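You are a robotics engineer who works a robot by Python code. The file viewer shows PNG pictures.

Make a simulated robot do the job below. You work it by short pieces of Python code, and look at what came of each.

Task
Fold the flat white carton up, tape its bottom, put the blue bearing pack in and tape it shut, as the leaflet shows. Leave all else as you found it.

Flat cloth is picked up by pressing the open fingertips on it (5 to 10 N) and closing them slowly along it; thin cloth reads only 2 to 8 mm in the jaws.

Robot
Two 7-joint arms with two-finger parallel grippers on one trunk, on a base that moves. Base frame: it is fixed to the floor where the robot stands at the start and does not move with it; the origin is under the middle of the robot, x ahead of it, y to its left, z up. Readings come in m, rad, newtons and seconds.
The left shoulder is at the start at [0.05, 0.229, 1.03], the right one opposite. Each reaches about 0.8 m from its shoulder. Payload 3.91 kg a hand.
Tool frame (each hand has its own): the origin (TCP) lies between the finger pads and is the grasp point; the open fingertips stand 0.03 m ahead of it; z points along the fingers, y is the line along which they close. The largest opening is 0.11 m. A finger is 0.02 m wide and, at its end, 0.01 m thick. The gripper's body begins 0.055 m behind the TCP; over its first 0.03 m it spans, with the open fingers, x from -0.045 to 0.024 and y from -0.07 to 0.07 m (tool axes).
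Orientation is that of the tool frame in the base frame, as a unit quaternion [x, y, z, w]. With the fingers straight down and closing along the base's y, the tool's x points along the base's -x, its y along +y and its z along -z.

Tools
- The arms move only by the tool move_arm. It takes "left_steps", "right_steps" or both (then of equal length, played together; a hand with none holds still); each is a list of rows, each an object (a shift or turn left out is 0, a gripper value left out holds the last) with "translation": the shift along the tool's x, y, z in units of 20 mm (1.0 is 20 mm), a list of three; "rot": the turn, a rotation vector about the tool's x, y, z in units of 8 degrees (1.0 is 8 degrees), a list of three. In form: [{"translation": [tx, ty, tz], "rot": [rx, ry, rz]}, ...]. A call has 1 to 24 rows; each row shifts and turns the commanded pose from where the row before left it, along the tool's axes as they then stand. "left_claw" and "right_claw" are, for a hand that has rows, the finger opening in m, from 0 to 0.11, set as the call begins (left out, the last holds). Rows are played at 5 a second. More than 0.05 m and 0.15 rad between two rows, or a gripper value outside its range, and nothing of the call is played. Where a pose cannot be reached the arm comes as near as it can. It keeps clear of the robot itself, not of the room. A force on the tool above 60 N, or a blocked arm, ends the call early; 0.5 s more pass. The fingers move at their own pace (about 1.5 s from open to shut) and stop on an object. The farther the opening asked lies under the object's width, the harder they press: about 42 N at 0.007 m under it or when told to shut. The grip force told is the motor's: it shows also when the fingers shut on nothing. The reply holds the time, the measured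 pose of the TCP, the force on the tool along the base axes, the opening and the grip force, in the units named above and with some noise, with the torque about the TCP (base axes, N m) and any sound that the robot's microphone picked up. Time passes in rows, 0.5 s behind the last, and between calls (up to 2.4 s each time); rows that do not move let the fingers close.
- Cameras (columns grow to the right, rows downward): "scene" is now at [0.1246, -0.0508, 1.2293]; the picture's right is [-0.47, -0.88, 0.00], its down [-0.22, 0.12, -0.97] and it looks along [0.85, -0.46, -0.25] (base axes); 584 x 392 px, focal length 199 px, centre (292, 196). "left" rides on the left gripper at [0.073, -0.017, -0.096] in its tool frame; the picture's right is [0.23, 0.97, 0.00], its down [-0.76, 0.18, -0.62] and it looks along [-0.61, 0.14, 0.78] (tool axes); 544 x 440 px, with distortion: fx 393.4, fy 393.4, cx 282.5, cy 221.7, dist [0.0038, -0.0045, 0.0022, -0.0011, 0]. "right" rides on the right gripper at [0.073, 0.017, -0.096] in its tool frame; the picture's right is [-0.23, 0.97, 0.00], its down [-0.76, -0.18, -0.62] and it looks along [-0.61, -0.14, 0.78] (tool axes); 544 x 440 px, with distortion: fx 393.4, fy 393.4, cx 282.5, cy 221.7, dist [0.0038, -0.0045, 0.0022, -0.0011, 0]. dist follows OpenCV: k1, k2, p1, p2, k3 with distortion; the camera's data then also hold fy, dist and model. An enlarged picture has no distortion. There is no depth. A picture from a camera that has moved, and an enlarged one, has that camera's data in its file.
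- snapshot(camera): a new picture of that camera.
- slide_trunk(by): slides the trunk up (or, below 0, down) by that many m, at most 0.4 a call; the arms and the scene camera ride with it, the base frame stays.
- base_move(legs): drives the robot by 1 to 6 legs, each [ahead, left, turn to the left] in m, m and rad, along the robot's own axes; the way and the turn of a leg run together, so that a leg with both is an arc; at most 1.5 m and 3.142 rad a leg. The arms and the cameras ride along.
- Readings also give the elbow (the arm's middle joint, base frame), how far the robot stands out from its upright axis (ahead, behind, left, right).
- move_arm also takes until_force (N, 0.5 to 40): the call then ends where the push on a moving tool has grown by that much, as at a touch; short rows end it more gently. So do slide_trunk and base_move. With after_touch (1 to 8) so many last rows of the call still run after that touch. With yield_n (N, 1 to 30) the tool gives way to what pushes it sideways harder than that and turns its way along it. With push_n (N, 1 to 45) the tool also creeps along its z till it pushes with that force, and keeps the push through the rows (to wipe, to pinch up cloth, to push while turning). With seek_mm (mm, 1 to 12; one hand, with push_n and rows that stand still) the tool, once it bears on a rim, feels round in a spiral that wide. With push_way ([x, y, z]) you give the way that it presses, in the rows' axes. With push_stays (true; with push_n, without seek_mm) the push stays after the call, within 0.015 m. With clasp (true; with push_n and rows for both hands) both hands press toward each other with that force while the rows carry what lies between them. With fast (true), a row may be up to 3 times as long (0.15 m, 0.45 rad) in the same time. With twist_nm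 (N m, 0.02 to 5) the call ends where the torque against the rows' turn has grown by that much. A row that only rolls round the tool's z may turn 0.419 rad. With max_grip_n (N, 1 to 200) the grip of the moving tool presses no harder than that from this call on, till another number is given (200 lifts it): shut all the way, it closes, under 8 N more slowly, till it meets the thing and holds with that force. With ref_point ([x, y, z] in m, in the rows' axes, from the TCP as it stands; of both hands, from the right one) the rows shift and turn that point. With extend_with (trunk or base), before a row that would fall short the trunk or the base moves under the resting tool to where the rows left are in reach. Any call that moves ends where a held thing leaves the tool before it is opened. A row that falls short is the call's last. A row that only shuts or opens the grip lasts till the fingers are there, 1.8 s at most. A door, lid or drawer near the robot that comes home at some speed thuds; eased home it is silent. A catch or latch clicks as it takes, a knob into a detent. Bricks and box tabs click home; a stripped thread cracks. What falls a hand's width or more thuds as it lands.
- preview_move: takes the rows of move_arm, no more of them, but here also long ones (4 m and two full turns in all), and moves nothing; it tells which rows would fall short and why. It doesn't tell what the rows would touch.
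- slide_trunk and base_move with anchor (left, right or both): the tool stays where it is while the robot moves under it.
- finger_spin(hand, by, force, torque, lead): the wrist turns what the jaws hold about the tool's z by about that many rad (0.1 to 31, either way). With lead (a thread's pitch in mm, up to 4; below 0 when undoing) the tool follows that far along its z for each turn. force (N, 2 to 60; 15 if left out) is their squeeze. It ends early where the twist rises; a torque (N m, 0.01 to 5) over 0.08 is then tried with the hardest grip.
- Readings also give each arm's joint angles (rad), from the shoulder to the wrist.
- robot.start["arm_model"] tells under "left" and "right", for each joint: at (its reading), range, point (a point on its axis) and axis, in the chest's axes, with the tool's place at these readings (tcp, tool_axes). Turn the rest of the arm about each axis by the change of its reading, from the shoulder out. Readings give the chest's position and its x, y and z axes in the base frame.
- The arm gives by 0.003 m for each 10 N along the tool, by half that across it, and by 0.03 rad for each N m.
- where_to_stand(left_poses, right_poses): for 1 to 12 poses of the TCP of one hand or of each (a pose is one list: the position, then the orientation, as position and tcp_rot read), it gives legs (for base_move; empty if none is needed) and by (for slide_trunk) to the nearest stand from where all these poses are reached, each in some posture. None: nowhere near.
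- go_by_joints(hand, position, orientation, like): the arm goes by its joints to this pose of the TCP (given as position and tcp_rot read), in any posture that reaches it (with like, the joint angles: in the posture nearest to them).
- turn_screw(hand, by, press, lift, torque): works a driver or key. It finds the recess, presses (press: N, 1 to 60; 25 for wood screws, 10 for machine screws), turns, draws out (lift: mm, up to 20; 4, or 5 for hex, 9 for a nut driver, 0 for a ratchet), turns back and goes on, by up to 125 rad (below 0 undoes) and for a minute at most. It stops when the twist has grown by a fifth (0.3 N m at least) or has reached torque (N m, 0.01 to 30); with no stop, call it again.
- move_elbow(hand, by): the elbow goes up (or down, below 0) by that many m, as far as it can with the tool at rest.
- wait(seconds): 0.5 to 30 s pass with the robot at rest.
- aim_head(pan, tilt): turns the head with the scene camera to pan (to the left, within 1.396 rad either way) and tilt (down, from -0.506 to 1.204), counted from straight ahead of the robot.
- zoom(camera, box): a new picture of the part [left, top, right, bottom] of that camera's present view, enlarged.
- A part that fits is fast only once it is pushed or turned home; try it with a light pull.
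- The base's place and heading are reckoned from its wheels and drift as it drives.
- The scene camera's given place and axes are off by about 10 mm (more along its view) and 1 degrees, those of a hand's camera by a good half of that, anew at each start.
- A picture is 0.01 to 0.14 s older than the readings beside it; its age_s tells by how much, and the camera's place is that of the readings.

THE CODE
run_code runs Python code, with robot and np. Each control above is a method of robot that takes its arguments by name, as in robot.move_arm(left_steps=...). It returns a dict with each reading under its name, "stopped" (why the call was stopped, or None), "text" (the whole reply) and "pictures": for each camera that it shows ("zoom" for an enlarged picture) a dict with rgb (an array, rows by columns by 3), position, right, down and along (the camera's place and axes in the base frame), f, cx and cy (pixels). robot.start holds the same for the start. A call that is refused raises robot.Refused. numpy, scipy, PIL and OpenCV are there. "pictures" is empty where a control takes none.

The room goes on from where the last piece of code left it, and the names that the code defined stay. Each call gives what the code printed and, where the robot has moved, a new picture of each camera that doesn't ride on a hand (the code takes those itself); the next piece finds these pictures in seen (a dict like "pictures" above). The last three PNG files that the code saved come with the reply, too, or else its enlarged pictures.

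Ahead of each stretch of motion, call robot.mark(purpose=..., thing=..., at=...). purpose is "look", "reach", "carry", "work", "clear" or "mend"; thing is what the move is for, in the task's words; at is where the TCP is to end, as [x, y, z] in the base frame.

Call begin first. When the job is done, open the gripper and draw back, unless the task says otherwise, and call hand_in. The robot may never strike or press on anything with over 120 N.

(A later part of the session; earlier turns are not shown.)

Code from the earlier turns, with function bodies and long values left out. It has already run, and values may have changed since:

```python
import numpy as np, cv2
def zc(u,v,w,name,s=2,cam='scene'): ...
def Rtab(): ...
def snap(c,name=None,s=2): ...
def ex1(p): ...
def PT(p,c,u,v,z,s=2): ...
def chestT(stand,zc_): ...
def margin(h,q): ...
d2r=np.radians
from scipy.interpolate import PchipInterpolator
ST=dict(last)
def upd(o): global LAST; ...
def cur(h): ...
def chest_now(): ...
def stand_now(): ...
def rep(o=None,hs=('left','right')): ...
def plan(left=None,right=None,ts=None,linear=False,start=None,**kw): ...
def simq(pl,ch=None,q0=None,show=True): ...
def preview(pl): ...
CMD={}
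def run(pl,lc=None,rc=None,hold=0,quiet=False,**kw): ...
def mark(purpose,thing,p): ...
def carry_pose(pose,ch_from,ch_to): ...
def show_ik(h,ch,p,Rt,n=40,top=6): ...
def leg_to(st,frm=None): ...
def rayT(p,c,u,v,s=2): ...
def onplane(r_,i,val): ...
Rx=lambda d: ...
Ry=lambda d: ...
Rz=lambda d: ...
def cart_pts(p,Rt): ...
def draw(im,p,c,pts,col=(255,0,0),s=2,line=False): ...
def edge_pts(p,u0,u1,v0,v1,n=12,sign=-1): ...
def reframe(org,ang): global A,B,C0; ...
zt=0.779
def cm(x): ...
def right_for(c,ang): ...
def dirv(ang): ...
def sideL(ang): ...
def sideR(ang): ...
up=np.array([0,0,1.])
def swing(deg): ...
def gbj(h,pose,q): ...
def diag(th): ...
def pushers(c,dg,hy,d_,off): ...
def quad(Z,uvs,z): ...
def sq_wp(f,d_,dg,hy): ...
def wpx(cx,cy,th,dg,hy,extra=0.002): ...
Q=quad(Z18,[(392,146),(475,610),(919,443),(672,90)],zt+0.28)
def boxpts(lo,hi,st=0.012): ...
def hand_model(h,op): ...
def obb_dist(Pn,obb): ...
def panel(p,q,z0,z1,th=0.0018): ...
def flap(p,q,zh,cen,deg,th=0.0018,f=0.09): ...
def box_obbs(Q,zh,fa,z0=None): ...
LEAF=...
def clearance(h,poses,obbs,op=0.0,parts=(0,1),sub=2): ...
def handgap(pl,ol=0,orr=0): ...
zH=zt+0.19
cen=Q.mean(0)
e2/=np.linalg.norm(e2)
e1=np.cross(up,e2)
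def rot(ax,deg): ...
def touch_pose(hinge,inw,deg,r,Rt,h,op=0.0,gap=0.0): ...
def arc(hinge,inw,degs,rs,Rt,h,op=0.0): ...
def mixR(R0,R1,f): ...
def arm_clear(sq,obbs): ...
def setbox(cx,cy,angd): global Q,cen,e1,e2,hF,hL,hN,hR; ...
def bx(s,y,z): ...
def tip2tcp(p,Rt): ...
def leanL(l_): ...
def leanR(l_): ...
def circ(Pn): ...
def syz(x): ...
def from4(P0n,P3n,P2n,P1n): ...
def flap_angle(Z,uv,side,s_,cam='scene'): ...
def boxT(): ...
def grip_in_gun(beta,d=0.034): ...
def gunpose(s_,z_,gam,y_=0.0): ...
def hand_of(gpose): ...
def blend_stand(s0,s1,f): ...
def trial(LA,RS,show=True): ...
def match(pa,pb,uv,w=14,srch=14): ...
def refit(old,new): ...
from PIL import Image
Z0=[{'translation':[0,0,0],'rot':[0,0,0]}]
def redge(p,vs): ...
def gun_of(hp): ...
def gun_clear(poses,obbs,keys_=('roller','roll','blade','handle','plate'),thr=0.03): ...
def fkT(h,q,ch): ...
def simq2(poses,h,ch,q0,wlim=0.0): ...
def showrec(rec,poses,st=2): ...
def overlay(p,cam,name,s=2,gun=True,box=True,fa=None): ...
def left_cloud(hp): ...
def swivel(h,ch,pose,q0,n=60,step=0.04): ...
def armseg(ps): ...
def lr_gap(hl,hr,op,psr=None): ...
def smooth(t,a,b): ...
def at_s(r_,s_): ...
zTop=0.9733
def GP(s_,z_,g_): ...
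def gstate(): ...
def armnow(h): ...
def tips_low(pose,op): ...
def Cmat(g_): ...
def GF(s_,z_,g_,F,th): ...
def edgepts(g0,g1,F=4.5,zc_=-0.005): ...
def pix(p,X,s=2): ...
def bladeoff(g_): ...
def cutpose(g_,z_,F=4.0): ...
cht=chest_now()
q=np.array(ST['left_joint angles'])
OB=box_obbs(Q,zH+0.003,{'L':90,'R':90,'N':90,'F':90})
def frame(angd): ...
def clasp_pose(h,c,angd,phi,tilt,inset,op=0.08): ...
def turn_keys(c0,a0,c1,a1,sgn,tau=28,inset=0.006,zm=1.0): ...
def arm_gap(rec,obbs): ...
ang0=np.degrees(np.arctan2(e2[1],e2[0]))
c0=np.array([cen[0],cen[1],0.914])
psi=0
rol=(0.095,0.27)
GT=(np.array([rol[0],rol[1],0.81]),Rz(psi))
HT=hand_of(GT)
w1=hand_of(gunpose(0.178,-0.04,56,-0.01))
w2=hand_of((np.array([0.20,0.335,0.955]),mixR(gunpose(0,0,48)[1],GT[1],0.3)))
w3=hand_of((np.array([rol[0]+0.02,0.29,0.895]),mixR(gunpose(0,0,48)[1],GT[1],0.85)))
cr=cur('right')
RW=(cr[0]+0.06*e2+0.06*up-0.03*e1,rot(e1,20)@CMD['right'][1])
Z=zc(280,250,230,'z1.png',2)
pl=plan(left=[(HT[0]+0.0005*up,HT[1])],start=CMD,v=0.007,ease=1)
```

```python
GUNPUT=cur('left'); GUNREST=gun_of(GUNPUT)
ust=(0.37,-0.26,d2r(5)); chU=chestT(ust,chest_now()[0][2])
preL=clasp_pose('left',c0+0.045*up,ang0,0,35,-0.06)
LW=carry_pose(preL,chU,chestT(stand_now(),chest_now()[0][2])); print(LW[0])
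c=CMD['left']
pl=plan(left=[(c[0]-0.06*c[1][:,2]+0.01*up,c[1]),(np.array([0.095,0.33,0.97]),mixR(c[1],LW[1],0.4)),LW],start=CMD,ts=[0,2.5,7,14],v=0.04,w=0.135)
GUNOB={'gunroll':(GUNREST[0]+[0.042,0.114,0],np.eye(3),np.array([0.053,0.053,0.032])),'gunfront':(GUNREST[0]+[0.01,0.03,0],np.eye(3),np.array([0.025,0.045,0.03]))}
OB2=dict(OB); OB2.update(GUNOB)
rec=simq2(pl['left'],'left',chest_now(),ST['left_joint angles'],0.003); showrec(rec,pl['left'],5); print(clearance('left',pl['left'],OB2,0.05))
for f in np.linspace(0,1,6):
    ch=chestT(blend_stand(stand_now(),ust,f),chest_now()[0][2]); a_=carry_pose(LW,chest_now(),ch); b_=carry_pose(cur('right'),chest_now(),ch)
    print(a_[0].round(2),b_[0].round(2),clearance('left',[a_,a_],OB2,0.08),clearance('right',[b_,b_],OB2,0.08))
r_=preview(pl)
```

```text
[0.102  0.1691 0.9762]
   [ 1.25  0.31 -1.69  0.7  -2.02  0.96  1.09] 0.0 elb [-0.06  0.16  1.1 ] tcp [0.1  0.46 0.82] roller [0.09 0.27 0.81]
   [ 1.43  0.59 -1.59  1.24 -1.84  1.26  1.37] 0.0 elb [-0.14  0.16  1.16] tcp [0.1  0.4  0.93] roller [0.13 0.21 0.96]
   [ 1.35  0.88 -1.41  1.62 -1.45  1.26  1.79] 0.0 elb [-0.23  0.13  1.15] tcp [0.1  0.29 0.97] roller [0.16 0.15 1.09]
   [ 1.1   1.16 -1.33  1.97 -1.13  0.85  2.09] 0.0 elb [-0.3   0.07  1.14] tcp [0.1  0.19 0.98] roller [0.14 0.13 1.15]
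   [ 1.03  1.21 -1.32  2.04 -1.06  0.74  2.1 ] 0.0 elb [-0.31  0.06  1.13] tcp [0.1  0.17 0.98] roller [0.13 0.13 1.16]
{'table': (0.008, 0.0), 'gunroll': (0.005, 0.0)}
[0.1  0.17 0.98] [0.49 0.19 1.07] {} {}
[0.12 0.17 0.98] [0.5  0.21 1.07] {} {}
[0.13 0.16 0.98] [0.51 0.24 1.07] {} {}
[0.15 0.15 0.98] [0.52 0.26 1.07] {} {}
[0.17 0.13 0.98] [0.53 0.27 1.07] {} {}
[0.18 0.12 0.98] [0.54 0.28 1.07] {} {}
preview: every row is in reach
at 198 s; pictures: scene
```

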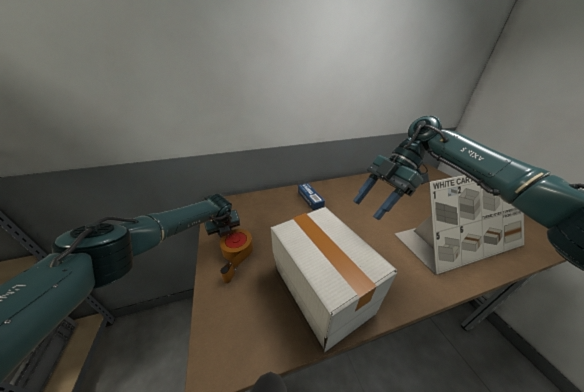

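```python
mark('clear','tape gun',LW[0])
o=upd(robot.move_arm(left_steps=Z0,left_claw=0.05)); rep(o,('left',))
pLg=snap('left')
o=run(pl)
pT=snap('scene'); Zg=zc(235,255,90,'z2.png',2)
mark('reach','carton',preL[0])
o=upd(robot.base_move(legs=[leg_to(ust)])); rep(o); print(stand_now(),chest_now()[0])
p=snap('scene','s.png',2); overlay(p,'scene','s.png',gun=False)
```

```text
t 199.5 stopped: None
left [0.098  0.4601 0.8178] z [-0.066  0.416 -0.907] y [0.987 0.164 0.003] F [-0.1  0.8  0.7] M [-0.   -0.01  0.  ] open 0.0497 0.1
   q [1.251, 0.309, -1.682, 0.705, -2.025, 0.958, 1.087] elbow [-0.061  0.157  1.097]
   | left_mean force: [-0.01, -0.06, -0.47]
   | right_mean force: [0.04, 0.0, -0.11]
   | left joints allow a turn about the tool's z of: [4.014, -1.92]
   | stops so far: 2, the hardest at 66 N
t 203.3 stopped: None
left [0.1046 0.1688 0.9736] z [ 0.807 -0.144 -0.573] y [0.179 0.984 0.005] F [-0.5 -0.3  0. ] M [ 0.04 -0.01  0.  ] open 0.0497 0.1
   q [1.03, 1.213, -1.325, 2.053, -1.073, 0.721, 2.115] elbow [-0.31   0.055  1.132]
   | left joints allow a turn about the tool's z of: [5.236, -1.571]
   | stops so far: 2, the hardest at 66 N
   left off target [ 2.6 -0.3 -2.6] mm [ 0.3 -0.1  0.4] deg
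t 206.1 stopped: None
left [0.1867 0.1173 0.9746] z [ 0.803  0.169 -0.572] y [-0.201  0.98   0.007] F [-0.3  0.3  0.2] M [-0.02  0.02  0.  ] open 0.0497 0.1
   q [1.031, 1.213, -1.325, 2.053, -1.073, 0.724, 2.114] elbow [-0.157 -0.141  1.134]
right [0.5373 0.2793 1.0655] z [-0.518 -0.323 -0.792] y [ 0.5   -0.865  0.026] F [-0.3  0.8  0.5] M [0.   0.01 0.01] open 0.0604 0.0
   q [1.459, 0.698, -1.281, 1.126, -1.077, 1.74, 1.649] elbow [0.758 0.071 1.171]
   | stops so far: 2, the hardest at 66 N
(np.float64(0.36662704785334815), np.float64(-0.26226792834544493), np.float64(0.080558846754964)) [ 0.367  -0.2639  1.194 ]
at 206 s; pictures: scene, z2.png, s.png
```

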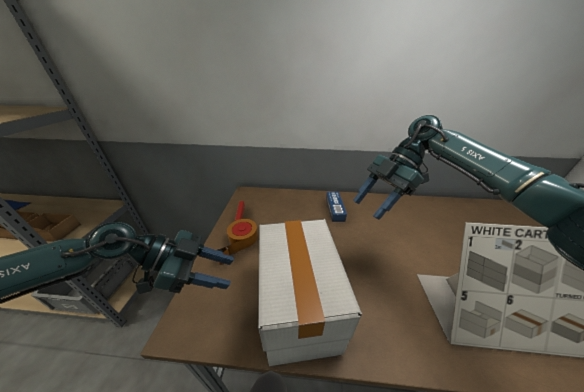

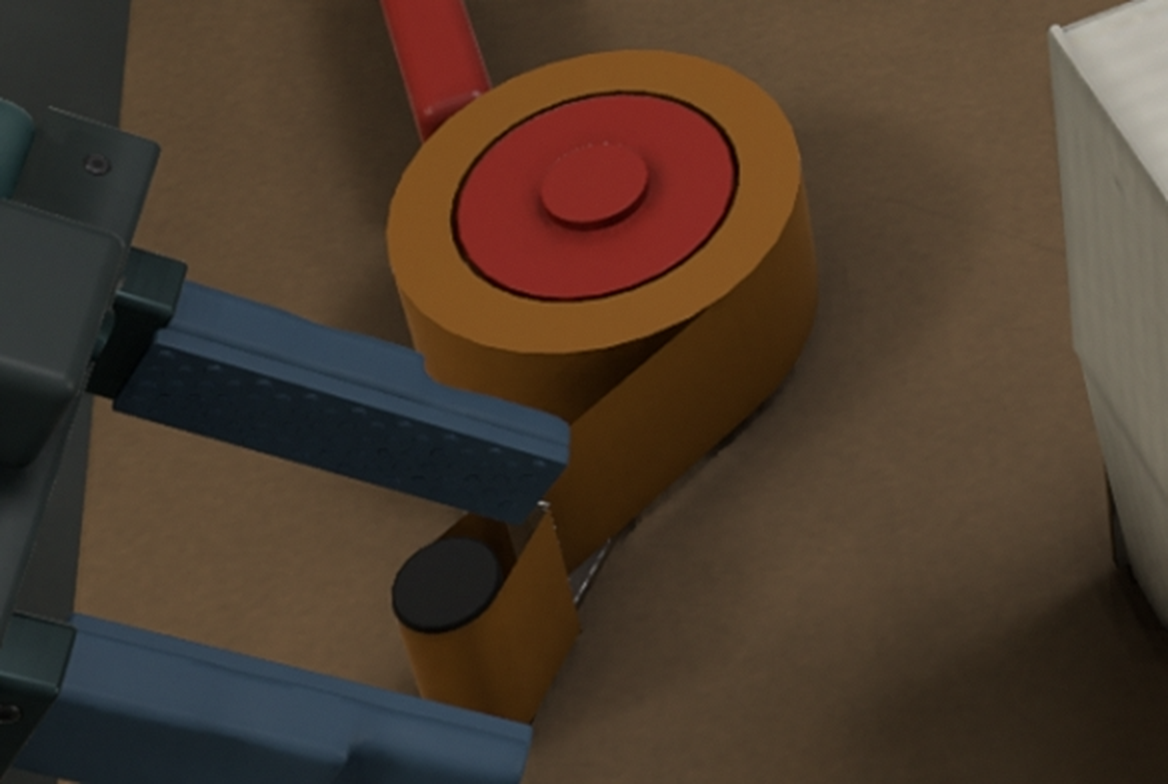

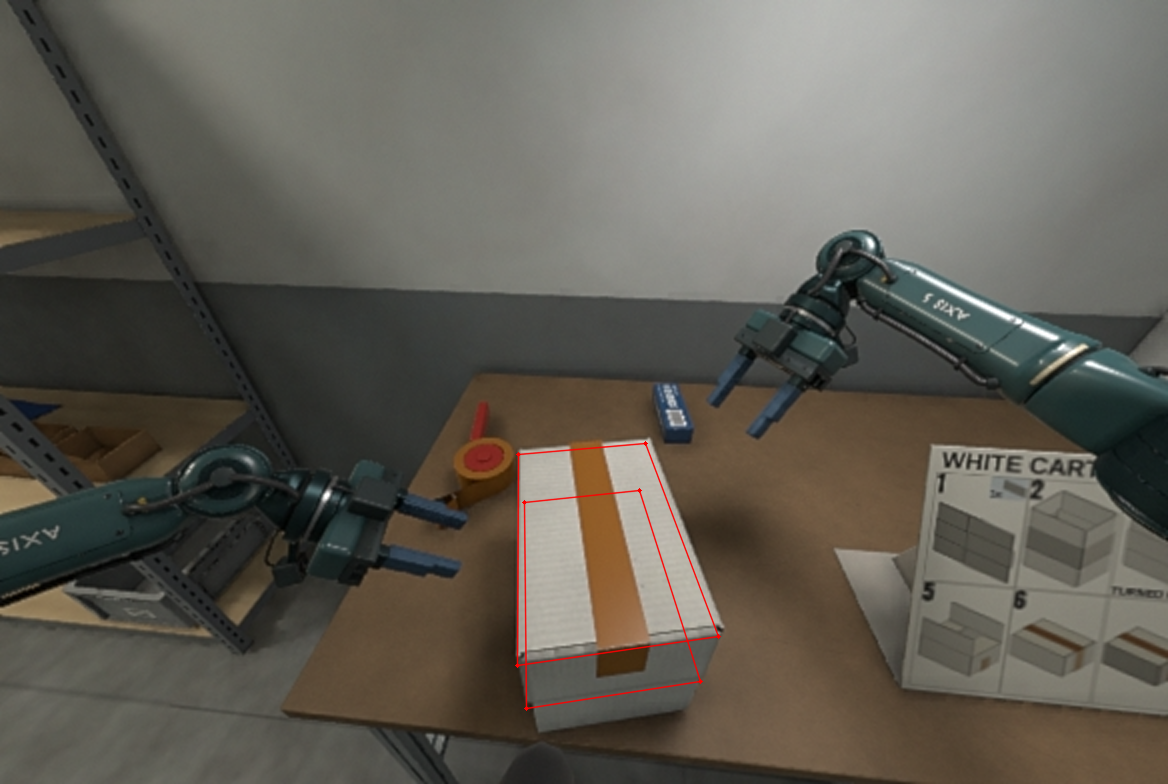

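```python
print('gun before drive',PT(Zg,'scene',447,585,0.837),PT(Zg,'scene',594,184,0.843),GUNREST[0])
Z=zc(310,292,240,'z1.png',2); overlay(Z,'scene','z1.png',gun=False)
E=edge_pts(p,150,255,340,385,n=8,sign=-1)+edge_pts(p,300,440,365,391,n=8,sign=-1)
print([PT(p,'scene',u,v,zt,1)[:2].round(3).tolist() for u,v in E])
print([PT(p,'scene',u,v,zt)[:2].round(4).tolist() for u,v in [(283,711),(473,374),(835,549),(903,687)]],PT(p,'scene',484,455,0.843))
```

```text
gun before drive [0.0985 0.2693 0.837 ] [0.1413 0.3778 0.843 ] [0.0965 0.271  0.8083]
[[0.025, 0.01], [0.061, 0.01], [0.098, 0.009], [0.134, 0.009], [0.17, 0.008], [0.205, 0.008], [0.24, 0.007], [0.275, 0.006], [0.376, 0.005], [0.42, 0.005], [0.464, 0.005], [0.507, 0.004], [0.549, 0.003], [0.591, 0.003], [0.632, 0.002], [0.672, 0.0]]
[[0.0037, 0.0093], [0.0013, 0.7511], [0.7449, 0.2805], [0.7449, 0.0901]] [0.1456 0.3834 0.843 ]
at 206 s; pictures: z1.png
```

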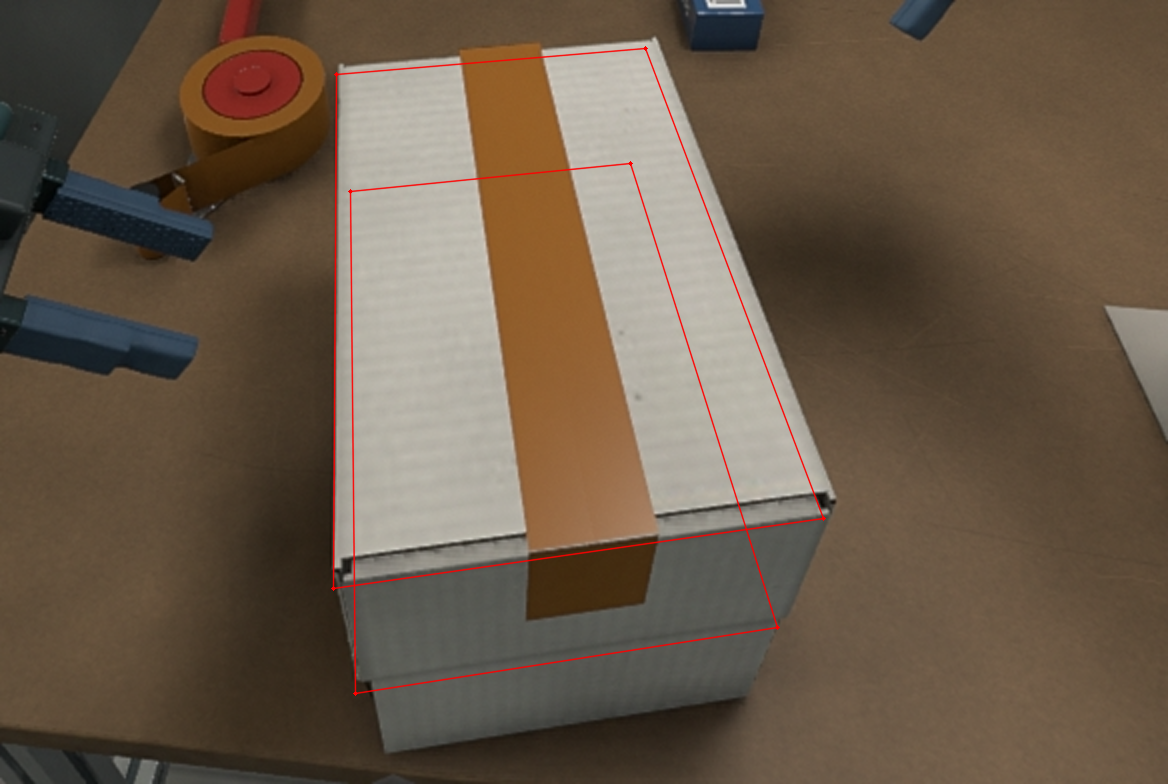

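```python
reframe((0.003,0.0095),d2r(-0.7))
Xs=[PT(Z,'scene',341,66,zTop),PT(Z,'scene',336,573,zTop-0.002),PT(Z,'scene',834,499,zTop-0.002),PT(Z,'scene',656,40,zTop)]
cN=np.mean(Xs,0); dd=(Xs[0]+Xs[3]-Xs[1]-Xs[2])/2; an=np.degrees(np.arctan2(dd[1],dd[0]))-90; print(cN,an,np.linalg.norm(dd))
setbox(cN[0],cN[1],an); print([syz(x).round(4) for x in Xs])
print('gun hub',PT(Z,'scene',252,79,0.843),'leaf',PT(Z,'scene',1104,306,zt))
ang0=an; c0=np.array([cen[0],cen[1],0.914]); cht=chest_now()
OB=box_obbs(Q,zH+0.003,{'L':90,'R':90,'N':90,'F':90}); OB.update(LEAF); OB.update(GUNOB)
TAU=28
nearL=clasp_pose('left',c0,ang0,0,TAU,-0.008); nearR=clasp_pose('right',c0,ang0,0,TAU,-0.008)
pl=plan(left=[clasp_pose('left',c0+0.012*up,ang0,0,TAU+2,-0.03),nearL],right=[clasp_pose('right',c0+0.04*up+0.02*e1,ang0,0,TAU+6,-0.04),nearR],ts=[0,2,3],v=0.035)
sq={h:simq2(pl[h],h,cht,ST[h+'_joint angles'],0.002) for h in pl}
for h in pl: print(h,clearance(h,pl[h],OB,0.08),arm_gap(sq[h],{'leaf':LEAF['leaf']}),sq[h][-1][0].round(2),sq[h][-1][2][3].round(3),sq[h][-1][2][5].round(3))
c1=np.array([0.35,0.175,0.838])
ks=turn_keys(c0,ang0,c1,0,1,TAU)
for h in pl:
    poses=[clasp_pose(h,*k) for k in ks]; rec=simq2(poses,h,cht,sq[h][-1][0],0.002)
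    print(h,max(r_[1] for r_ in rec),min(margin(h,r_[0]).min() for r_ in rec),arm_gap(rec,{'leaf':LEAF['leaf']}),clearance(h,poses,{k:OB[k] for k in('leaf','leafprop','table','gunroll','gunfront')},0.08)); print([r_[0].round(1).tolist() for r_ in rec[::3]])
```

```text
[0.3599 0.1519 0.9723] 12.179137179726169 0.25732641417968116
[array([ 0.1286, -0.0918,  0.0043]), array([-0.1297, -0.0923,  0.0023]), array([-0.1277,  0.0923,  0.0023]), array([0.1287, 0.0918, 0.0043])]
gun hub [0.1383 0.3739 0.843 ] leaf [0.7369 0.2799 0.779 ]
left {'wL': (0.008, 8.0)} {'leaf': 0.638} [ 0.91  1.03 -1.35  1.93 -1.03  0.57  1.97] [-0.133 -0.123  1.088] [0.068 0.089 1.017]
right {'wR': (0.008, 8.0), 'leaf': (0.014, 6.0)} {'leaf': 0.034} [ 0.93  0.98 -1.25  1.6  -0.8   1.05  1.6 ] [ 0.823 -0.022  1.087] [0.652 0.215 1.017]
left 9.718976242755213e-08 0.3786537310687077 {'leaf': 0.624} {'gunfront': (0.032, 14.0)}
[[0.9, 1.0, -1.4, 1.9, -1.1, 0.5, 2.0], [0.9, 1.1, -1.3, 2.1, -1.2, 0.4, 1.8], [0.4, 0.8, -0.7, 1.8, -0.8, 0.8, 0.4], [0.6, 0.6, -0.7, 1.4, -0.9, 1.4, -0.4], [0.7, 0.6, -0.7, 1.4, -1.2, 1.4, -1.1]]
right 4.067876969270831e-09 0.6036840248651771 {'leaf': 0.032} {'leaf': (0.028, 6.0)}
[[0.9, 1.0, -1.3, 1.6, -0.8, 1.0, 1.6], [0.8, 1.1, -1.1, 1.9, -0.8, 0.8, 1.3], [0.5, 1.0, -0.8, 1.8, -0.5, 0.9, 0.2], [0.6, 0.8, -0.7, 1.5, -0.8, 1.3, -0.5], [0.5, 0.8, -0.7, 1.7, -1.1, 1.2, -1.0]]
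at 206 s; pictures: none, as the robot has not moved
```

```python
pl=plan(left=[clasp_pose('left',c0+0.012*up,ang0,0,TAU+2,-0.03),nearL],right=[clasp_pose('right',c0+0.055*up+0.0*e1,ang0,0,TAU+10,-0.022),nearR],ts=[0,2,3.3],v=0.03)
sq={h:simq2(pl[h],h,cht,ST[h+'_joint angles'],0.002) for h in pl}
for h in pl: print(h,clearance(h,pl[h],OB,0.08),arm_gap(sq[h],{'leaf':LEAF['leaf']}))
mark('reach','carton',nearR[0])
o=run(pl,lc=0.08,rc=0.08)
Z=zc(320,280,300,'z1.png',2)
```

```text
left {'wL': (0.008, 9.0)} {'leaf': 0.638}
right {'fN': (0.024, 6.5), 'wR': (0.008, 9.0), 'fR': (0.021, 6.5), 'fF': (0.024, 6.5), 'leaf': (0.024, 9.0)} {'leaf': 0.039}
t 208.4 stopped: None
left [0.2331 0.126  0.9282] z [ 0.861  0.182 -0.475] y [-0.209  0.978 -0.003] F [ 0.8 -1.  -0.3] M [-0.02 -0.   -0.01] open 0.0797 0.1
   q [0.902, 1.033, -1.344, 1.937, -1.04, 0.581, 1.979] elbow [-0.134 -0.122  1.09 ]
right [0.4881 0.1787 0.9272] z [-0.866 -0.187 -0.465] y [ 0.211 -0.977 -0.002] F [-0.4 -1.2  0.4] M [0.02 0.02 0.02] open 0.0805 0.0
   q [0.894, 0.977, -1.203, 1.604, -0.822, 1.061, 1.614] elbow [ 0.821 -0.022  1.083]
   | left joints allow a turn about the tool's z of: [5.061, -2.269]
   | right joints allow a turn about the tool's z of: [2.094, -4.712]
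   | stops so far: 2, the hardest at 66 N
   left off target [0.9 1.7 0.1] mm [-0.2  0.3 -0.1] deg
   right off target [ 0.5 -0.7 -0.9] mm [0.  0.3 0. ] deg
at 208 s; pictures: scene, z1.png
```

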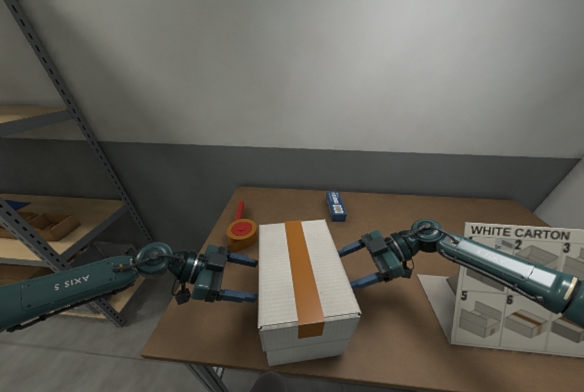

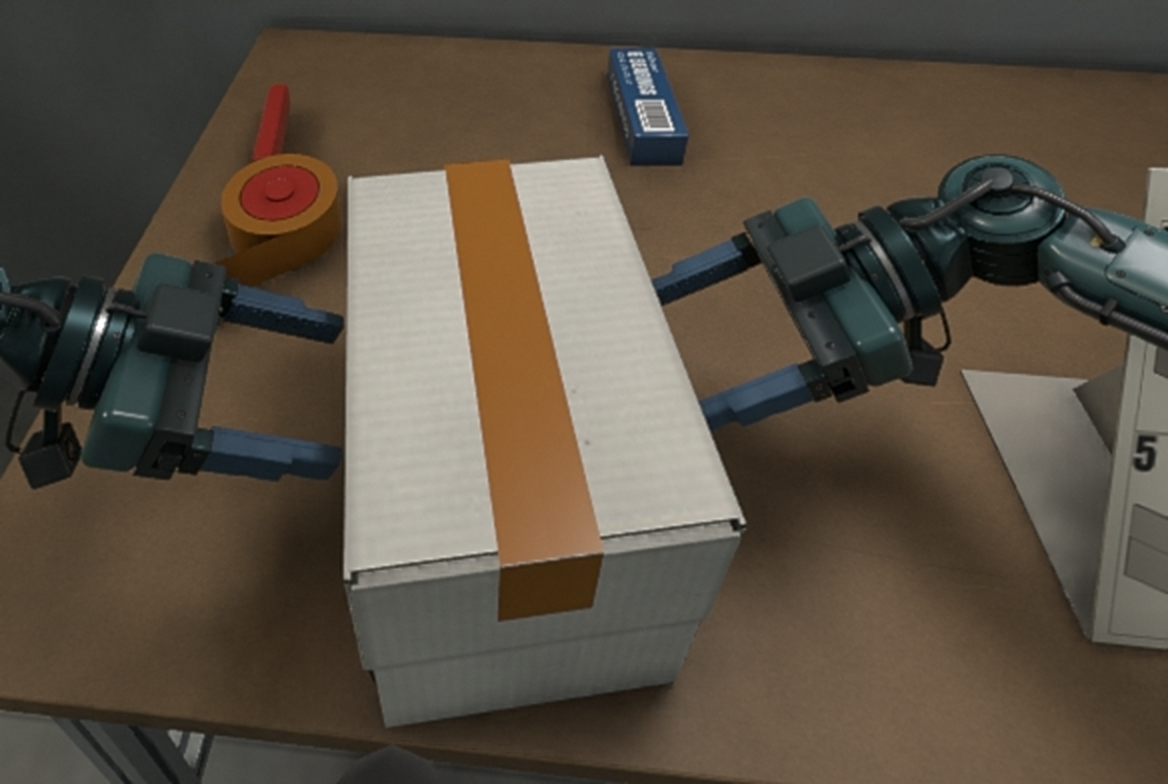

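```python
INS=0.0055
pl=plan(left=[clasp_pose('left',c0,ang0,0,TAU,INS)],right=[clasp_pose('right',c0,ang0,0,TAU,INS)],start=CMD,v=0.004,ease=1)
mark('reach','carton',pl['right'][-1][0])
o=run(pl,hold=2)
def sq_state():
    for h in('left','right'):
        F=Rtab().T@np.array(ST.get(h+'_mean force') if 'mean force' in ST['text'] else ST[h+'_ft_force']); print(h,'F s,y,z',np.round([F@e1,F@e2,F[2]],1))
sq_state()
```

```text
t 209.9 stopped: None
left [0.2381 0.1269 0.9269] z [ 0.86   0.184 -0.475] y [-0.209  0.978 -0.002] F [-16.   -4.2   1.1] M [-0.09  0.05 -0.14] open 0.0797 0.3
   q [0.915, 1.016, -1.354, 1.934, -1.061, 0.572, 2.005] elbow [-0.128 -0.116  1.085]
right [0.4805 0.1793 0.9272] z [-0.862 -0.181 -0.474] y [ 0.206 -0.978 -0.002] F [16.6  2.6  1. ] M [-0.02 -0.07  0.16] open 0.0805 0.2
   q [0.899, 0.97, -1.21, 1.62, -0.84, 1.045, 1.637] elbow [ 0.82  -0.021  1.083]
   | left_mean force: [-9.69, 13.1, 1.3]
   | right_mean force: [8.35, -14.36, 1.46]
   | left joints allow a turn about the tool's z of: [5.061, -2.443]
   | right joints allow a turn about the tool's z of: [2.094, -4.887]
   | stops so far: 2, the hardest at 66 N
   left off target [-7.3 -0.3 -1.2] mm [-0.2  0.4 -0.1] deg
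   right off target [ 6.1  2.7 -0.9] mm [ 0.2 -0.3 -0.3] deg
left F s,y,z [ -0.4 -16.3   1.3]
right F s,y,z [-1.4 16.5  1.5]
at 210 s; pictures: scene
```

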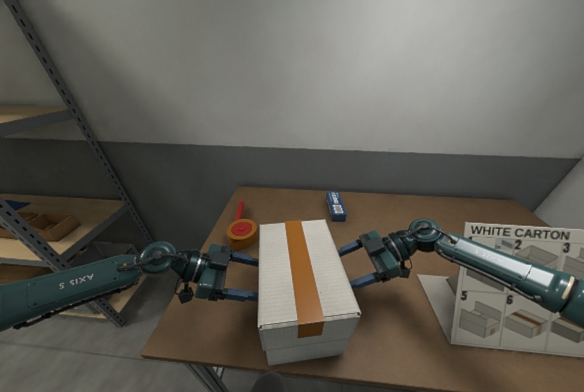

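```python
c1=np.array([0.35,0.175,0.839]); a1=0.0
def turn_state(t):
    u=np.clip((t-0.08)/0.86,0,1); phi=180*(u*u*(3-2*u)*0.35+0.65*u)
    f=smooth(t,0.12,0.8); c=c0+(c1-c0)*f
    c=np.array([c[0],c[1],float(PchipInterpolator([0,0.08,0.2,0.33,0.55,0.72,0.86,0.94,1],[c0[2],c0[2]+0.025,0.982,0.995,0.975,0.955,0.905,0.866,c1[2]+0.012])(t))])
    return c,ang0+(a1-ang0)*f,phi,TAU*np.cos(d2r(phi)),INS
ts_=np.linspace(0,1,41); ks=[turn_state(t) for t in ts_]
print([round(k[0][2]-0.779-(0.132*np.sin(d2r(k[2]))+max(0.135*np.cos(d2r(k[2])),-0.06*np.cos(d2r(k[2])))),3) for k in ks])
pl=plan(left=[clasp_pose('left',*k) for k in ks[1:]],right=[clasp_pose('right',*k) for k in ks[1:]],start=CMD,v=0.02,w=0.135,ease=2)
print(len(pl['left']))
sq={h:simq2(pl[h],h,cht,ST[h+'_joint angles'],0.002) for h in pl}
for h in pl: print(h,round(max(r_[1] for r_ in sq[h]),4),round(min(margin(h,r_[0]).min() for r_ in sq[h]),2),arm_gap(sq[h],{'leaf':LEAF['leaf']}),clearance(h,pl[h],{k:OB[k] for k in('leaf','leafprop','table','gunroll','gunfront')},0.08))
r_=preview(pl)
```

```text
[np.float64(0.0), np.float64(0.007), np.float64(0.015), np.float64(0.023), np.float64(0.026), np.float64(0.028), np.float64(0.031), np.float64(0.032), np.float64(0.031), np.float64(0.029), np.float64(0.028), np.float64(0.027), np.float64(0.027), np.float64(0.027), np.float64(0.028), np.float64(0.031), np.float64(0.034), np.float64(0.039), np.float64(0.046), np.float64(0.054), np.float64(0.064), np.float64(0.063), np.float64(0.056), np.float64(0.05), np.float64(0.046), np.float64(0.044), np.float64(0.043), np.float64(0.043), np.float64(0.044), np.float64(0.045), np.float64(0.046), np.float64(0.045), np.float64(0.044), np.float64(0.042), np.float64(0.04), np.float64(0.037), np.float64(0.032), np.float64(0.028), np.float64(0.024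), np.float64(0.017), np.float64(0.012)]
31
left 0.0 0.39 {'leaf': 0.624} {}
right 0.0 0.6 {'leaf': 0.029} {'leaf': (0.026, 12.0)}
preview: every row is in reach
at 210 s; pictures: scene
```

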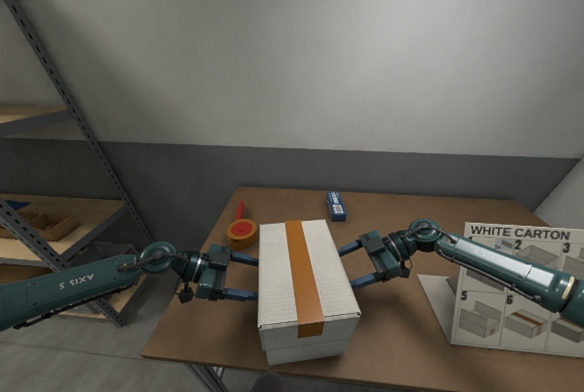

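```python
plA={h:pl[h][:16] for h in pl}; plB={h:pl[h][15:] for h in pl}
mark('carry','carton',pl['right'][-1][0])
o=run(plA); sq_state()
Z=zc(320,270,300,'z1.png',2)
```

```text
t 213.5 stopped: None
left [0.2312 0.1549 0.9792] z [ 0.996  0.094 -0.002] y [0.001 0.014 1.   ] F [-13.1  -2.8  -0.6] M [-0.03 -0.18 -0.15] open 0.0797 0.1
   q [0.438, 0.728, -0.646, 1.653, -0.759, 1.04, 0.049] elbow [-0.074 -0.144  0.984]
right [0.4771 0.1766 0.9782] z [-0.997 -0.08  -0.005] y [ 0.006 -0.01  -1.   ] F [13.2  1.8 -0.5] M [0.01 0.07 0.02] open 0.0805 0.0
   q [0.435, 0.855, -0.654, 1.618, -0.62, 1.108, -0.047] elbow [ 0.807 -0.07   1.007]
   | left joints allow a turn about the tool's z of: [3.316, -4.014]
   | right joints allow a turn about the tool's z of: [4.014, -3.316]
   | stops so far: 2, the hardest at 66 N
   left off target [-6.4  0.8 -0.7] mm [-0.   0.1 -0.2] deg
   right off target [ 6.2  1.1 -1.7] mm [ 0.2 -0.2 -0.3] deg
left F s,y,z [  0.  -13.4  -0.6]
right F s,y,z [-1.1 13.3 -0.5]
at 213 s; pictures: scene, z1.png
```

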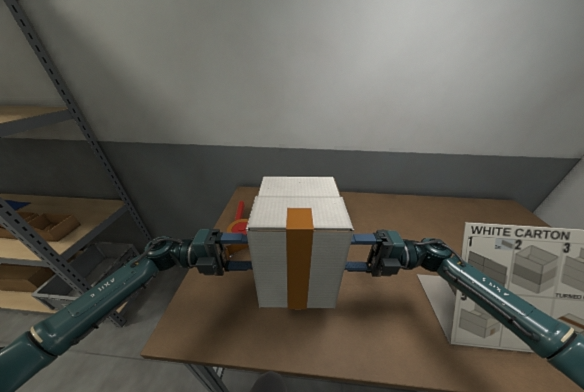

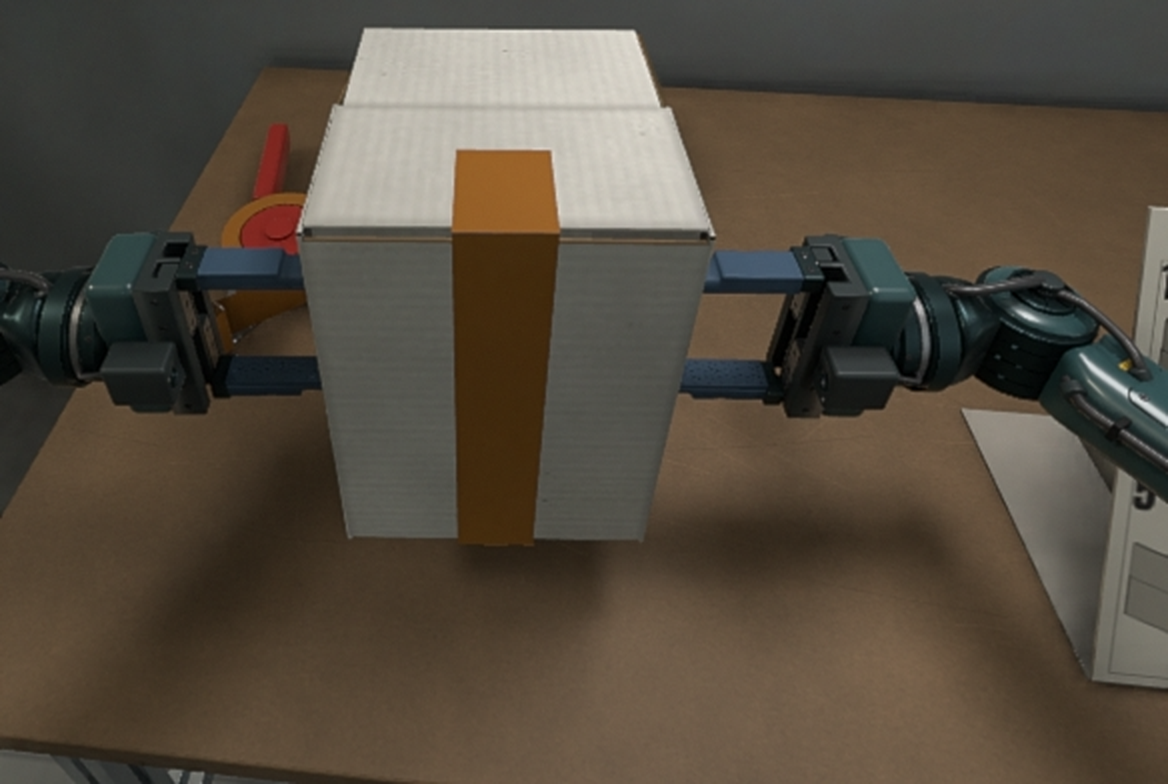

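```python
o=run(plB); sq_state()
Z=zc(305,270,260,'z1.png',2)
```

```text
t 216.9 stopped: None
left [0.2256 0.176  0.8654] z [ 0.877  0.001 -0.48 ] y [ 0.001 -1.    -0.001] F [-14.9  -0.4  -1.1] M [ 0.01  0.13 -0.13] open 0.0797 0.3
   q [0.534, 0.597, -0.7, 1.447, -1.328, 1.229, -1.389] elbow [-0.039 -0.107  0.977]
right [0.4746 0.1776 0.8653] z [-0.879  0.001 -0.477] y [0.001 1.    0.001] F [13.8 -0.3 -1.2] M [ 0.05 -0.13  0.11] open 0.0805 0.0
   q [0.365, 0.782, -0.635, 1.635, -1.281, 1.035, -1.328] elbow [ 0.793 -0.081  0.984]
   | left joints allow a turn about the tool's z of: [1.571, -4.538]
   | right joints allow a turn about the tool's z of: [5.411, -1.571]
   | stops so far: 2, the hardest at 66 N
   left off target [-7.3  1.   0.3] mm [0.  0.7 0. ] deg
   right off target [7.5 2.6 0.2] mm [ 0.  -0.5 -0.1] deg
left F s,y,z [  2.8 -14.7  -1.1]
right F s,y,z [-3.2 13.4 -1.2]
at 217 s; pictures: scene, z1.png
```

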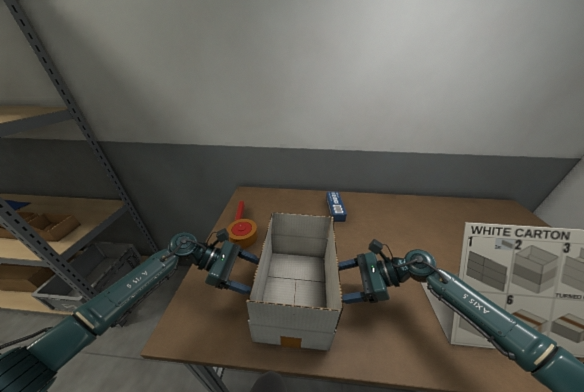

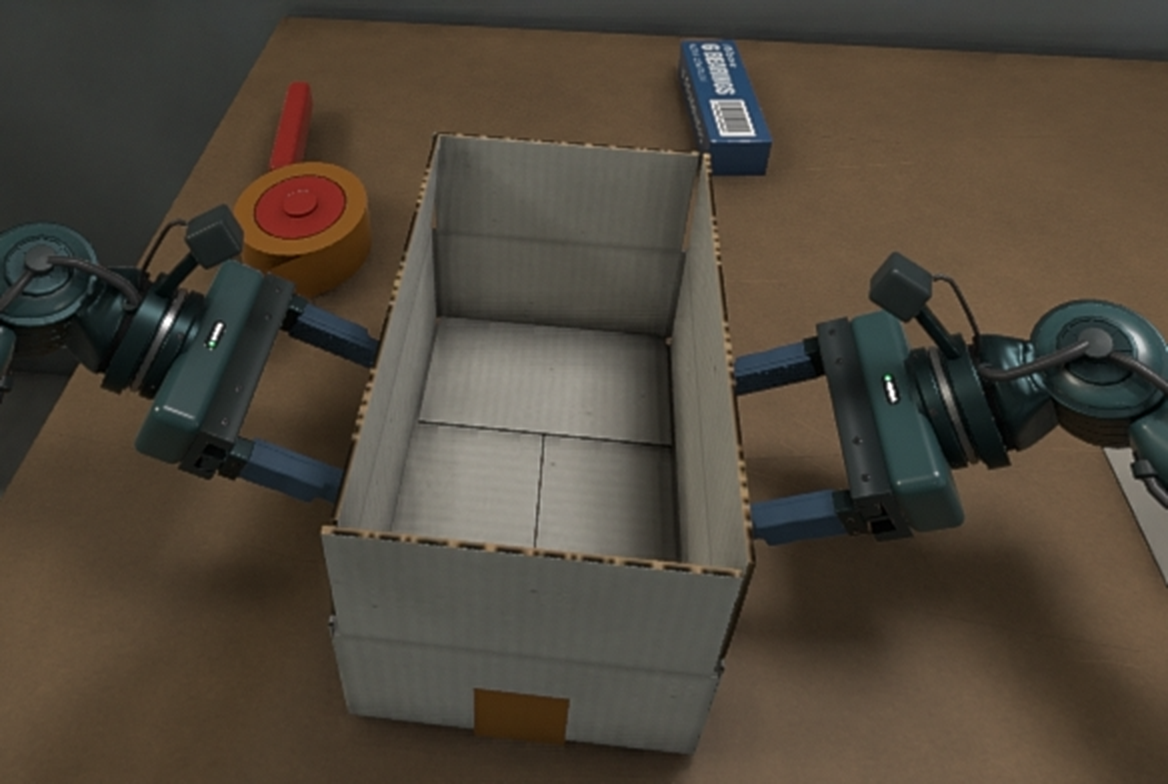

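```python
kE=ks[-1]
pl=plan(left=[clasp_pose('left',kE[0]-0.02*up,*kE[1:])],right=[clasp_pose('right',kE[0]-0.02*up,*kE[1:])],start=CMD,v=0.004,ease=1)
mark('carry','carton',pl['right'][-1][0])
o=run(pl,until_force=3)
Z=zc(295,280,170,'z1.png',2)
```

```text
t 218.4 stopped: stopped in row 5 (right hand): the force on the tool changed by as much as was asked; the commanded pose now lies on the row's line, as far along as the tool got
left [0.2235 0.1776 0.8561] z [ 0.877  0.001 -0.48 ] y [ 0.001 -1.    -0.001] F [-1.4  1.8  0.8] M [-0.03  0.05 -0.03] open 0.0797 0.0
   q [0.531, 0.588, -0.705, 1.421, -1.328, 1.227, -1.415] elbow [-0.035 -0.107  0.972]
right [0.4742 0.1783 0.8563] z [-0.88   0.001 -0.474] y [0.    1.    0.002] F [ 1.3 -0.8 -0.8] M [-0.04 -0.    0.05] open 0.0805 0.1
   q [0.36, 0.771, -0.639, 1.616, -1.278, 1.035, -1.349] elbow [ 0.791 -0.081  0.984]
   | left joints allow a turn about the tool's z of: [1.571, -4.538]
   | right joints allow a turn about the tool's z of: [5.411, -1.571]
   | stops so far: 2, the hardest at 66 N
   | stopped in row 5 (right hand): the force on the tool changed by as much as was asked; the commanded pose now lies on the row's line, as far along as the tool got
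   left off target [-9.3  2.6 11. ] mm [0.  0.7 0. ] deg
   right off target [ 7.1  3.3 11.2] mm [ 0.1 -0.3 -0. ] deg
at 218 s; pictures: scene, z1.png
```

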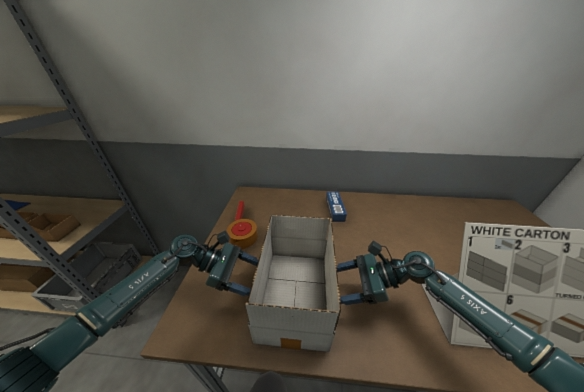

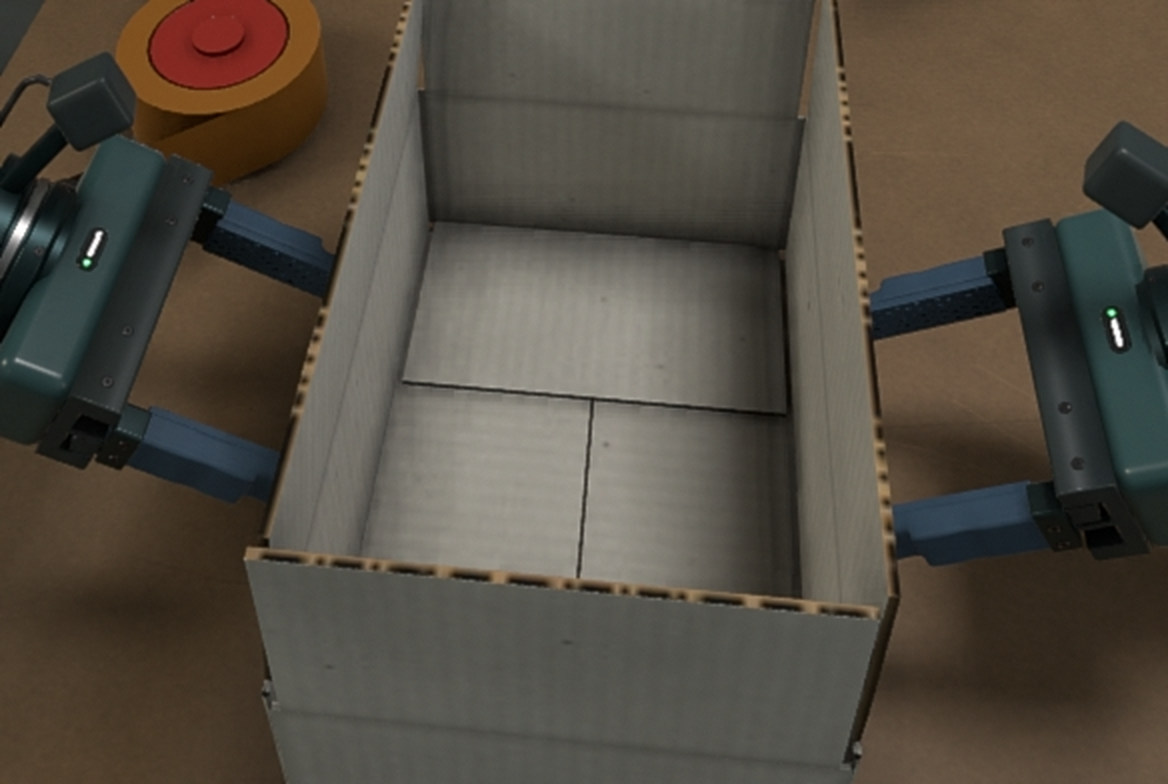

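```python
zH=0.779+0.0045+0.10; zTop=zH+0.0045
Z=zc(295,280,220,'z1.png',2)
setbox(0.349,0.177,0); 
im=cv2.resize(Z['rgb'],None,fx=2,fy=2,interpolation=cv2.INTER_CUBIC).copy()
for z in (0.09,0.0,-0.1045): draw(im,Z,'scene',[bx(a,b,z) for a,b in[(-.13,-.09),(.13,-.09),(.13,.09),(-.13,.09),(-.13,-.09)]],(255,0,0),line=True)
Image.fromarray(im).save('z1.png')
Za=zc(262,312,50,'z2.png',2); Zb=zc(300,222,80,'z3.png',2)
```

```text
at 218 s; pictures: z1.png, z2.png, z3.png
```

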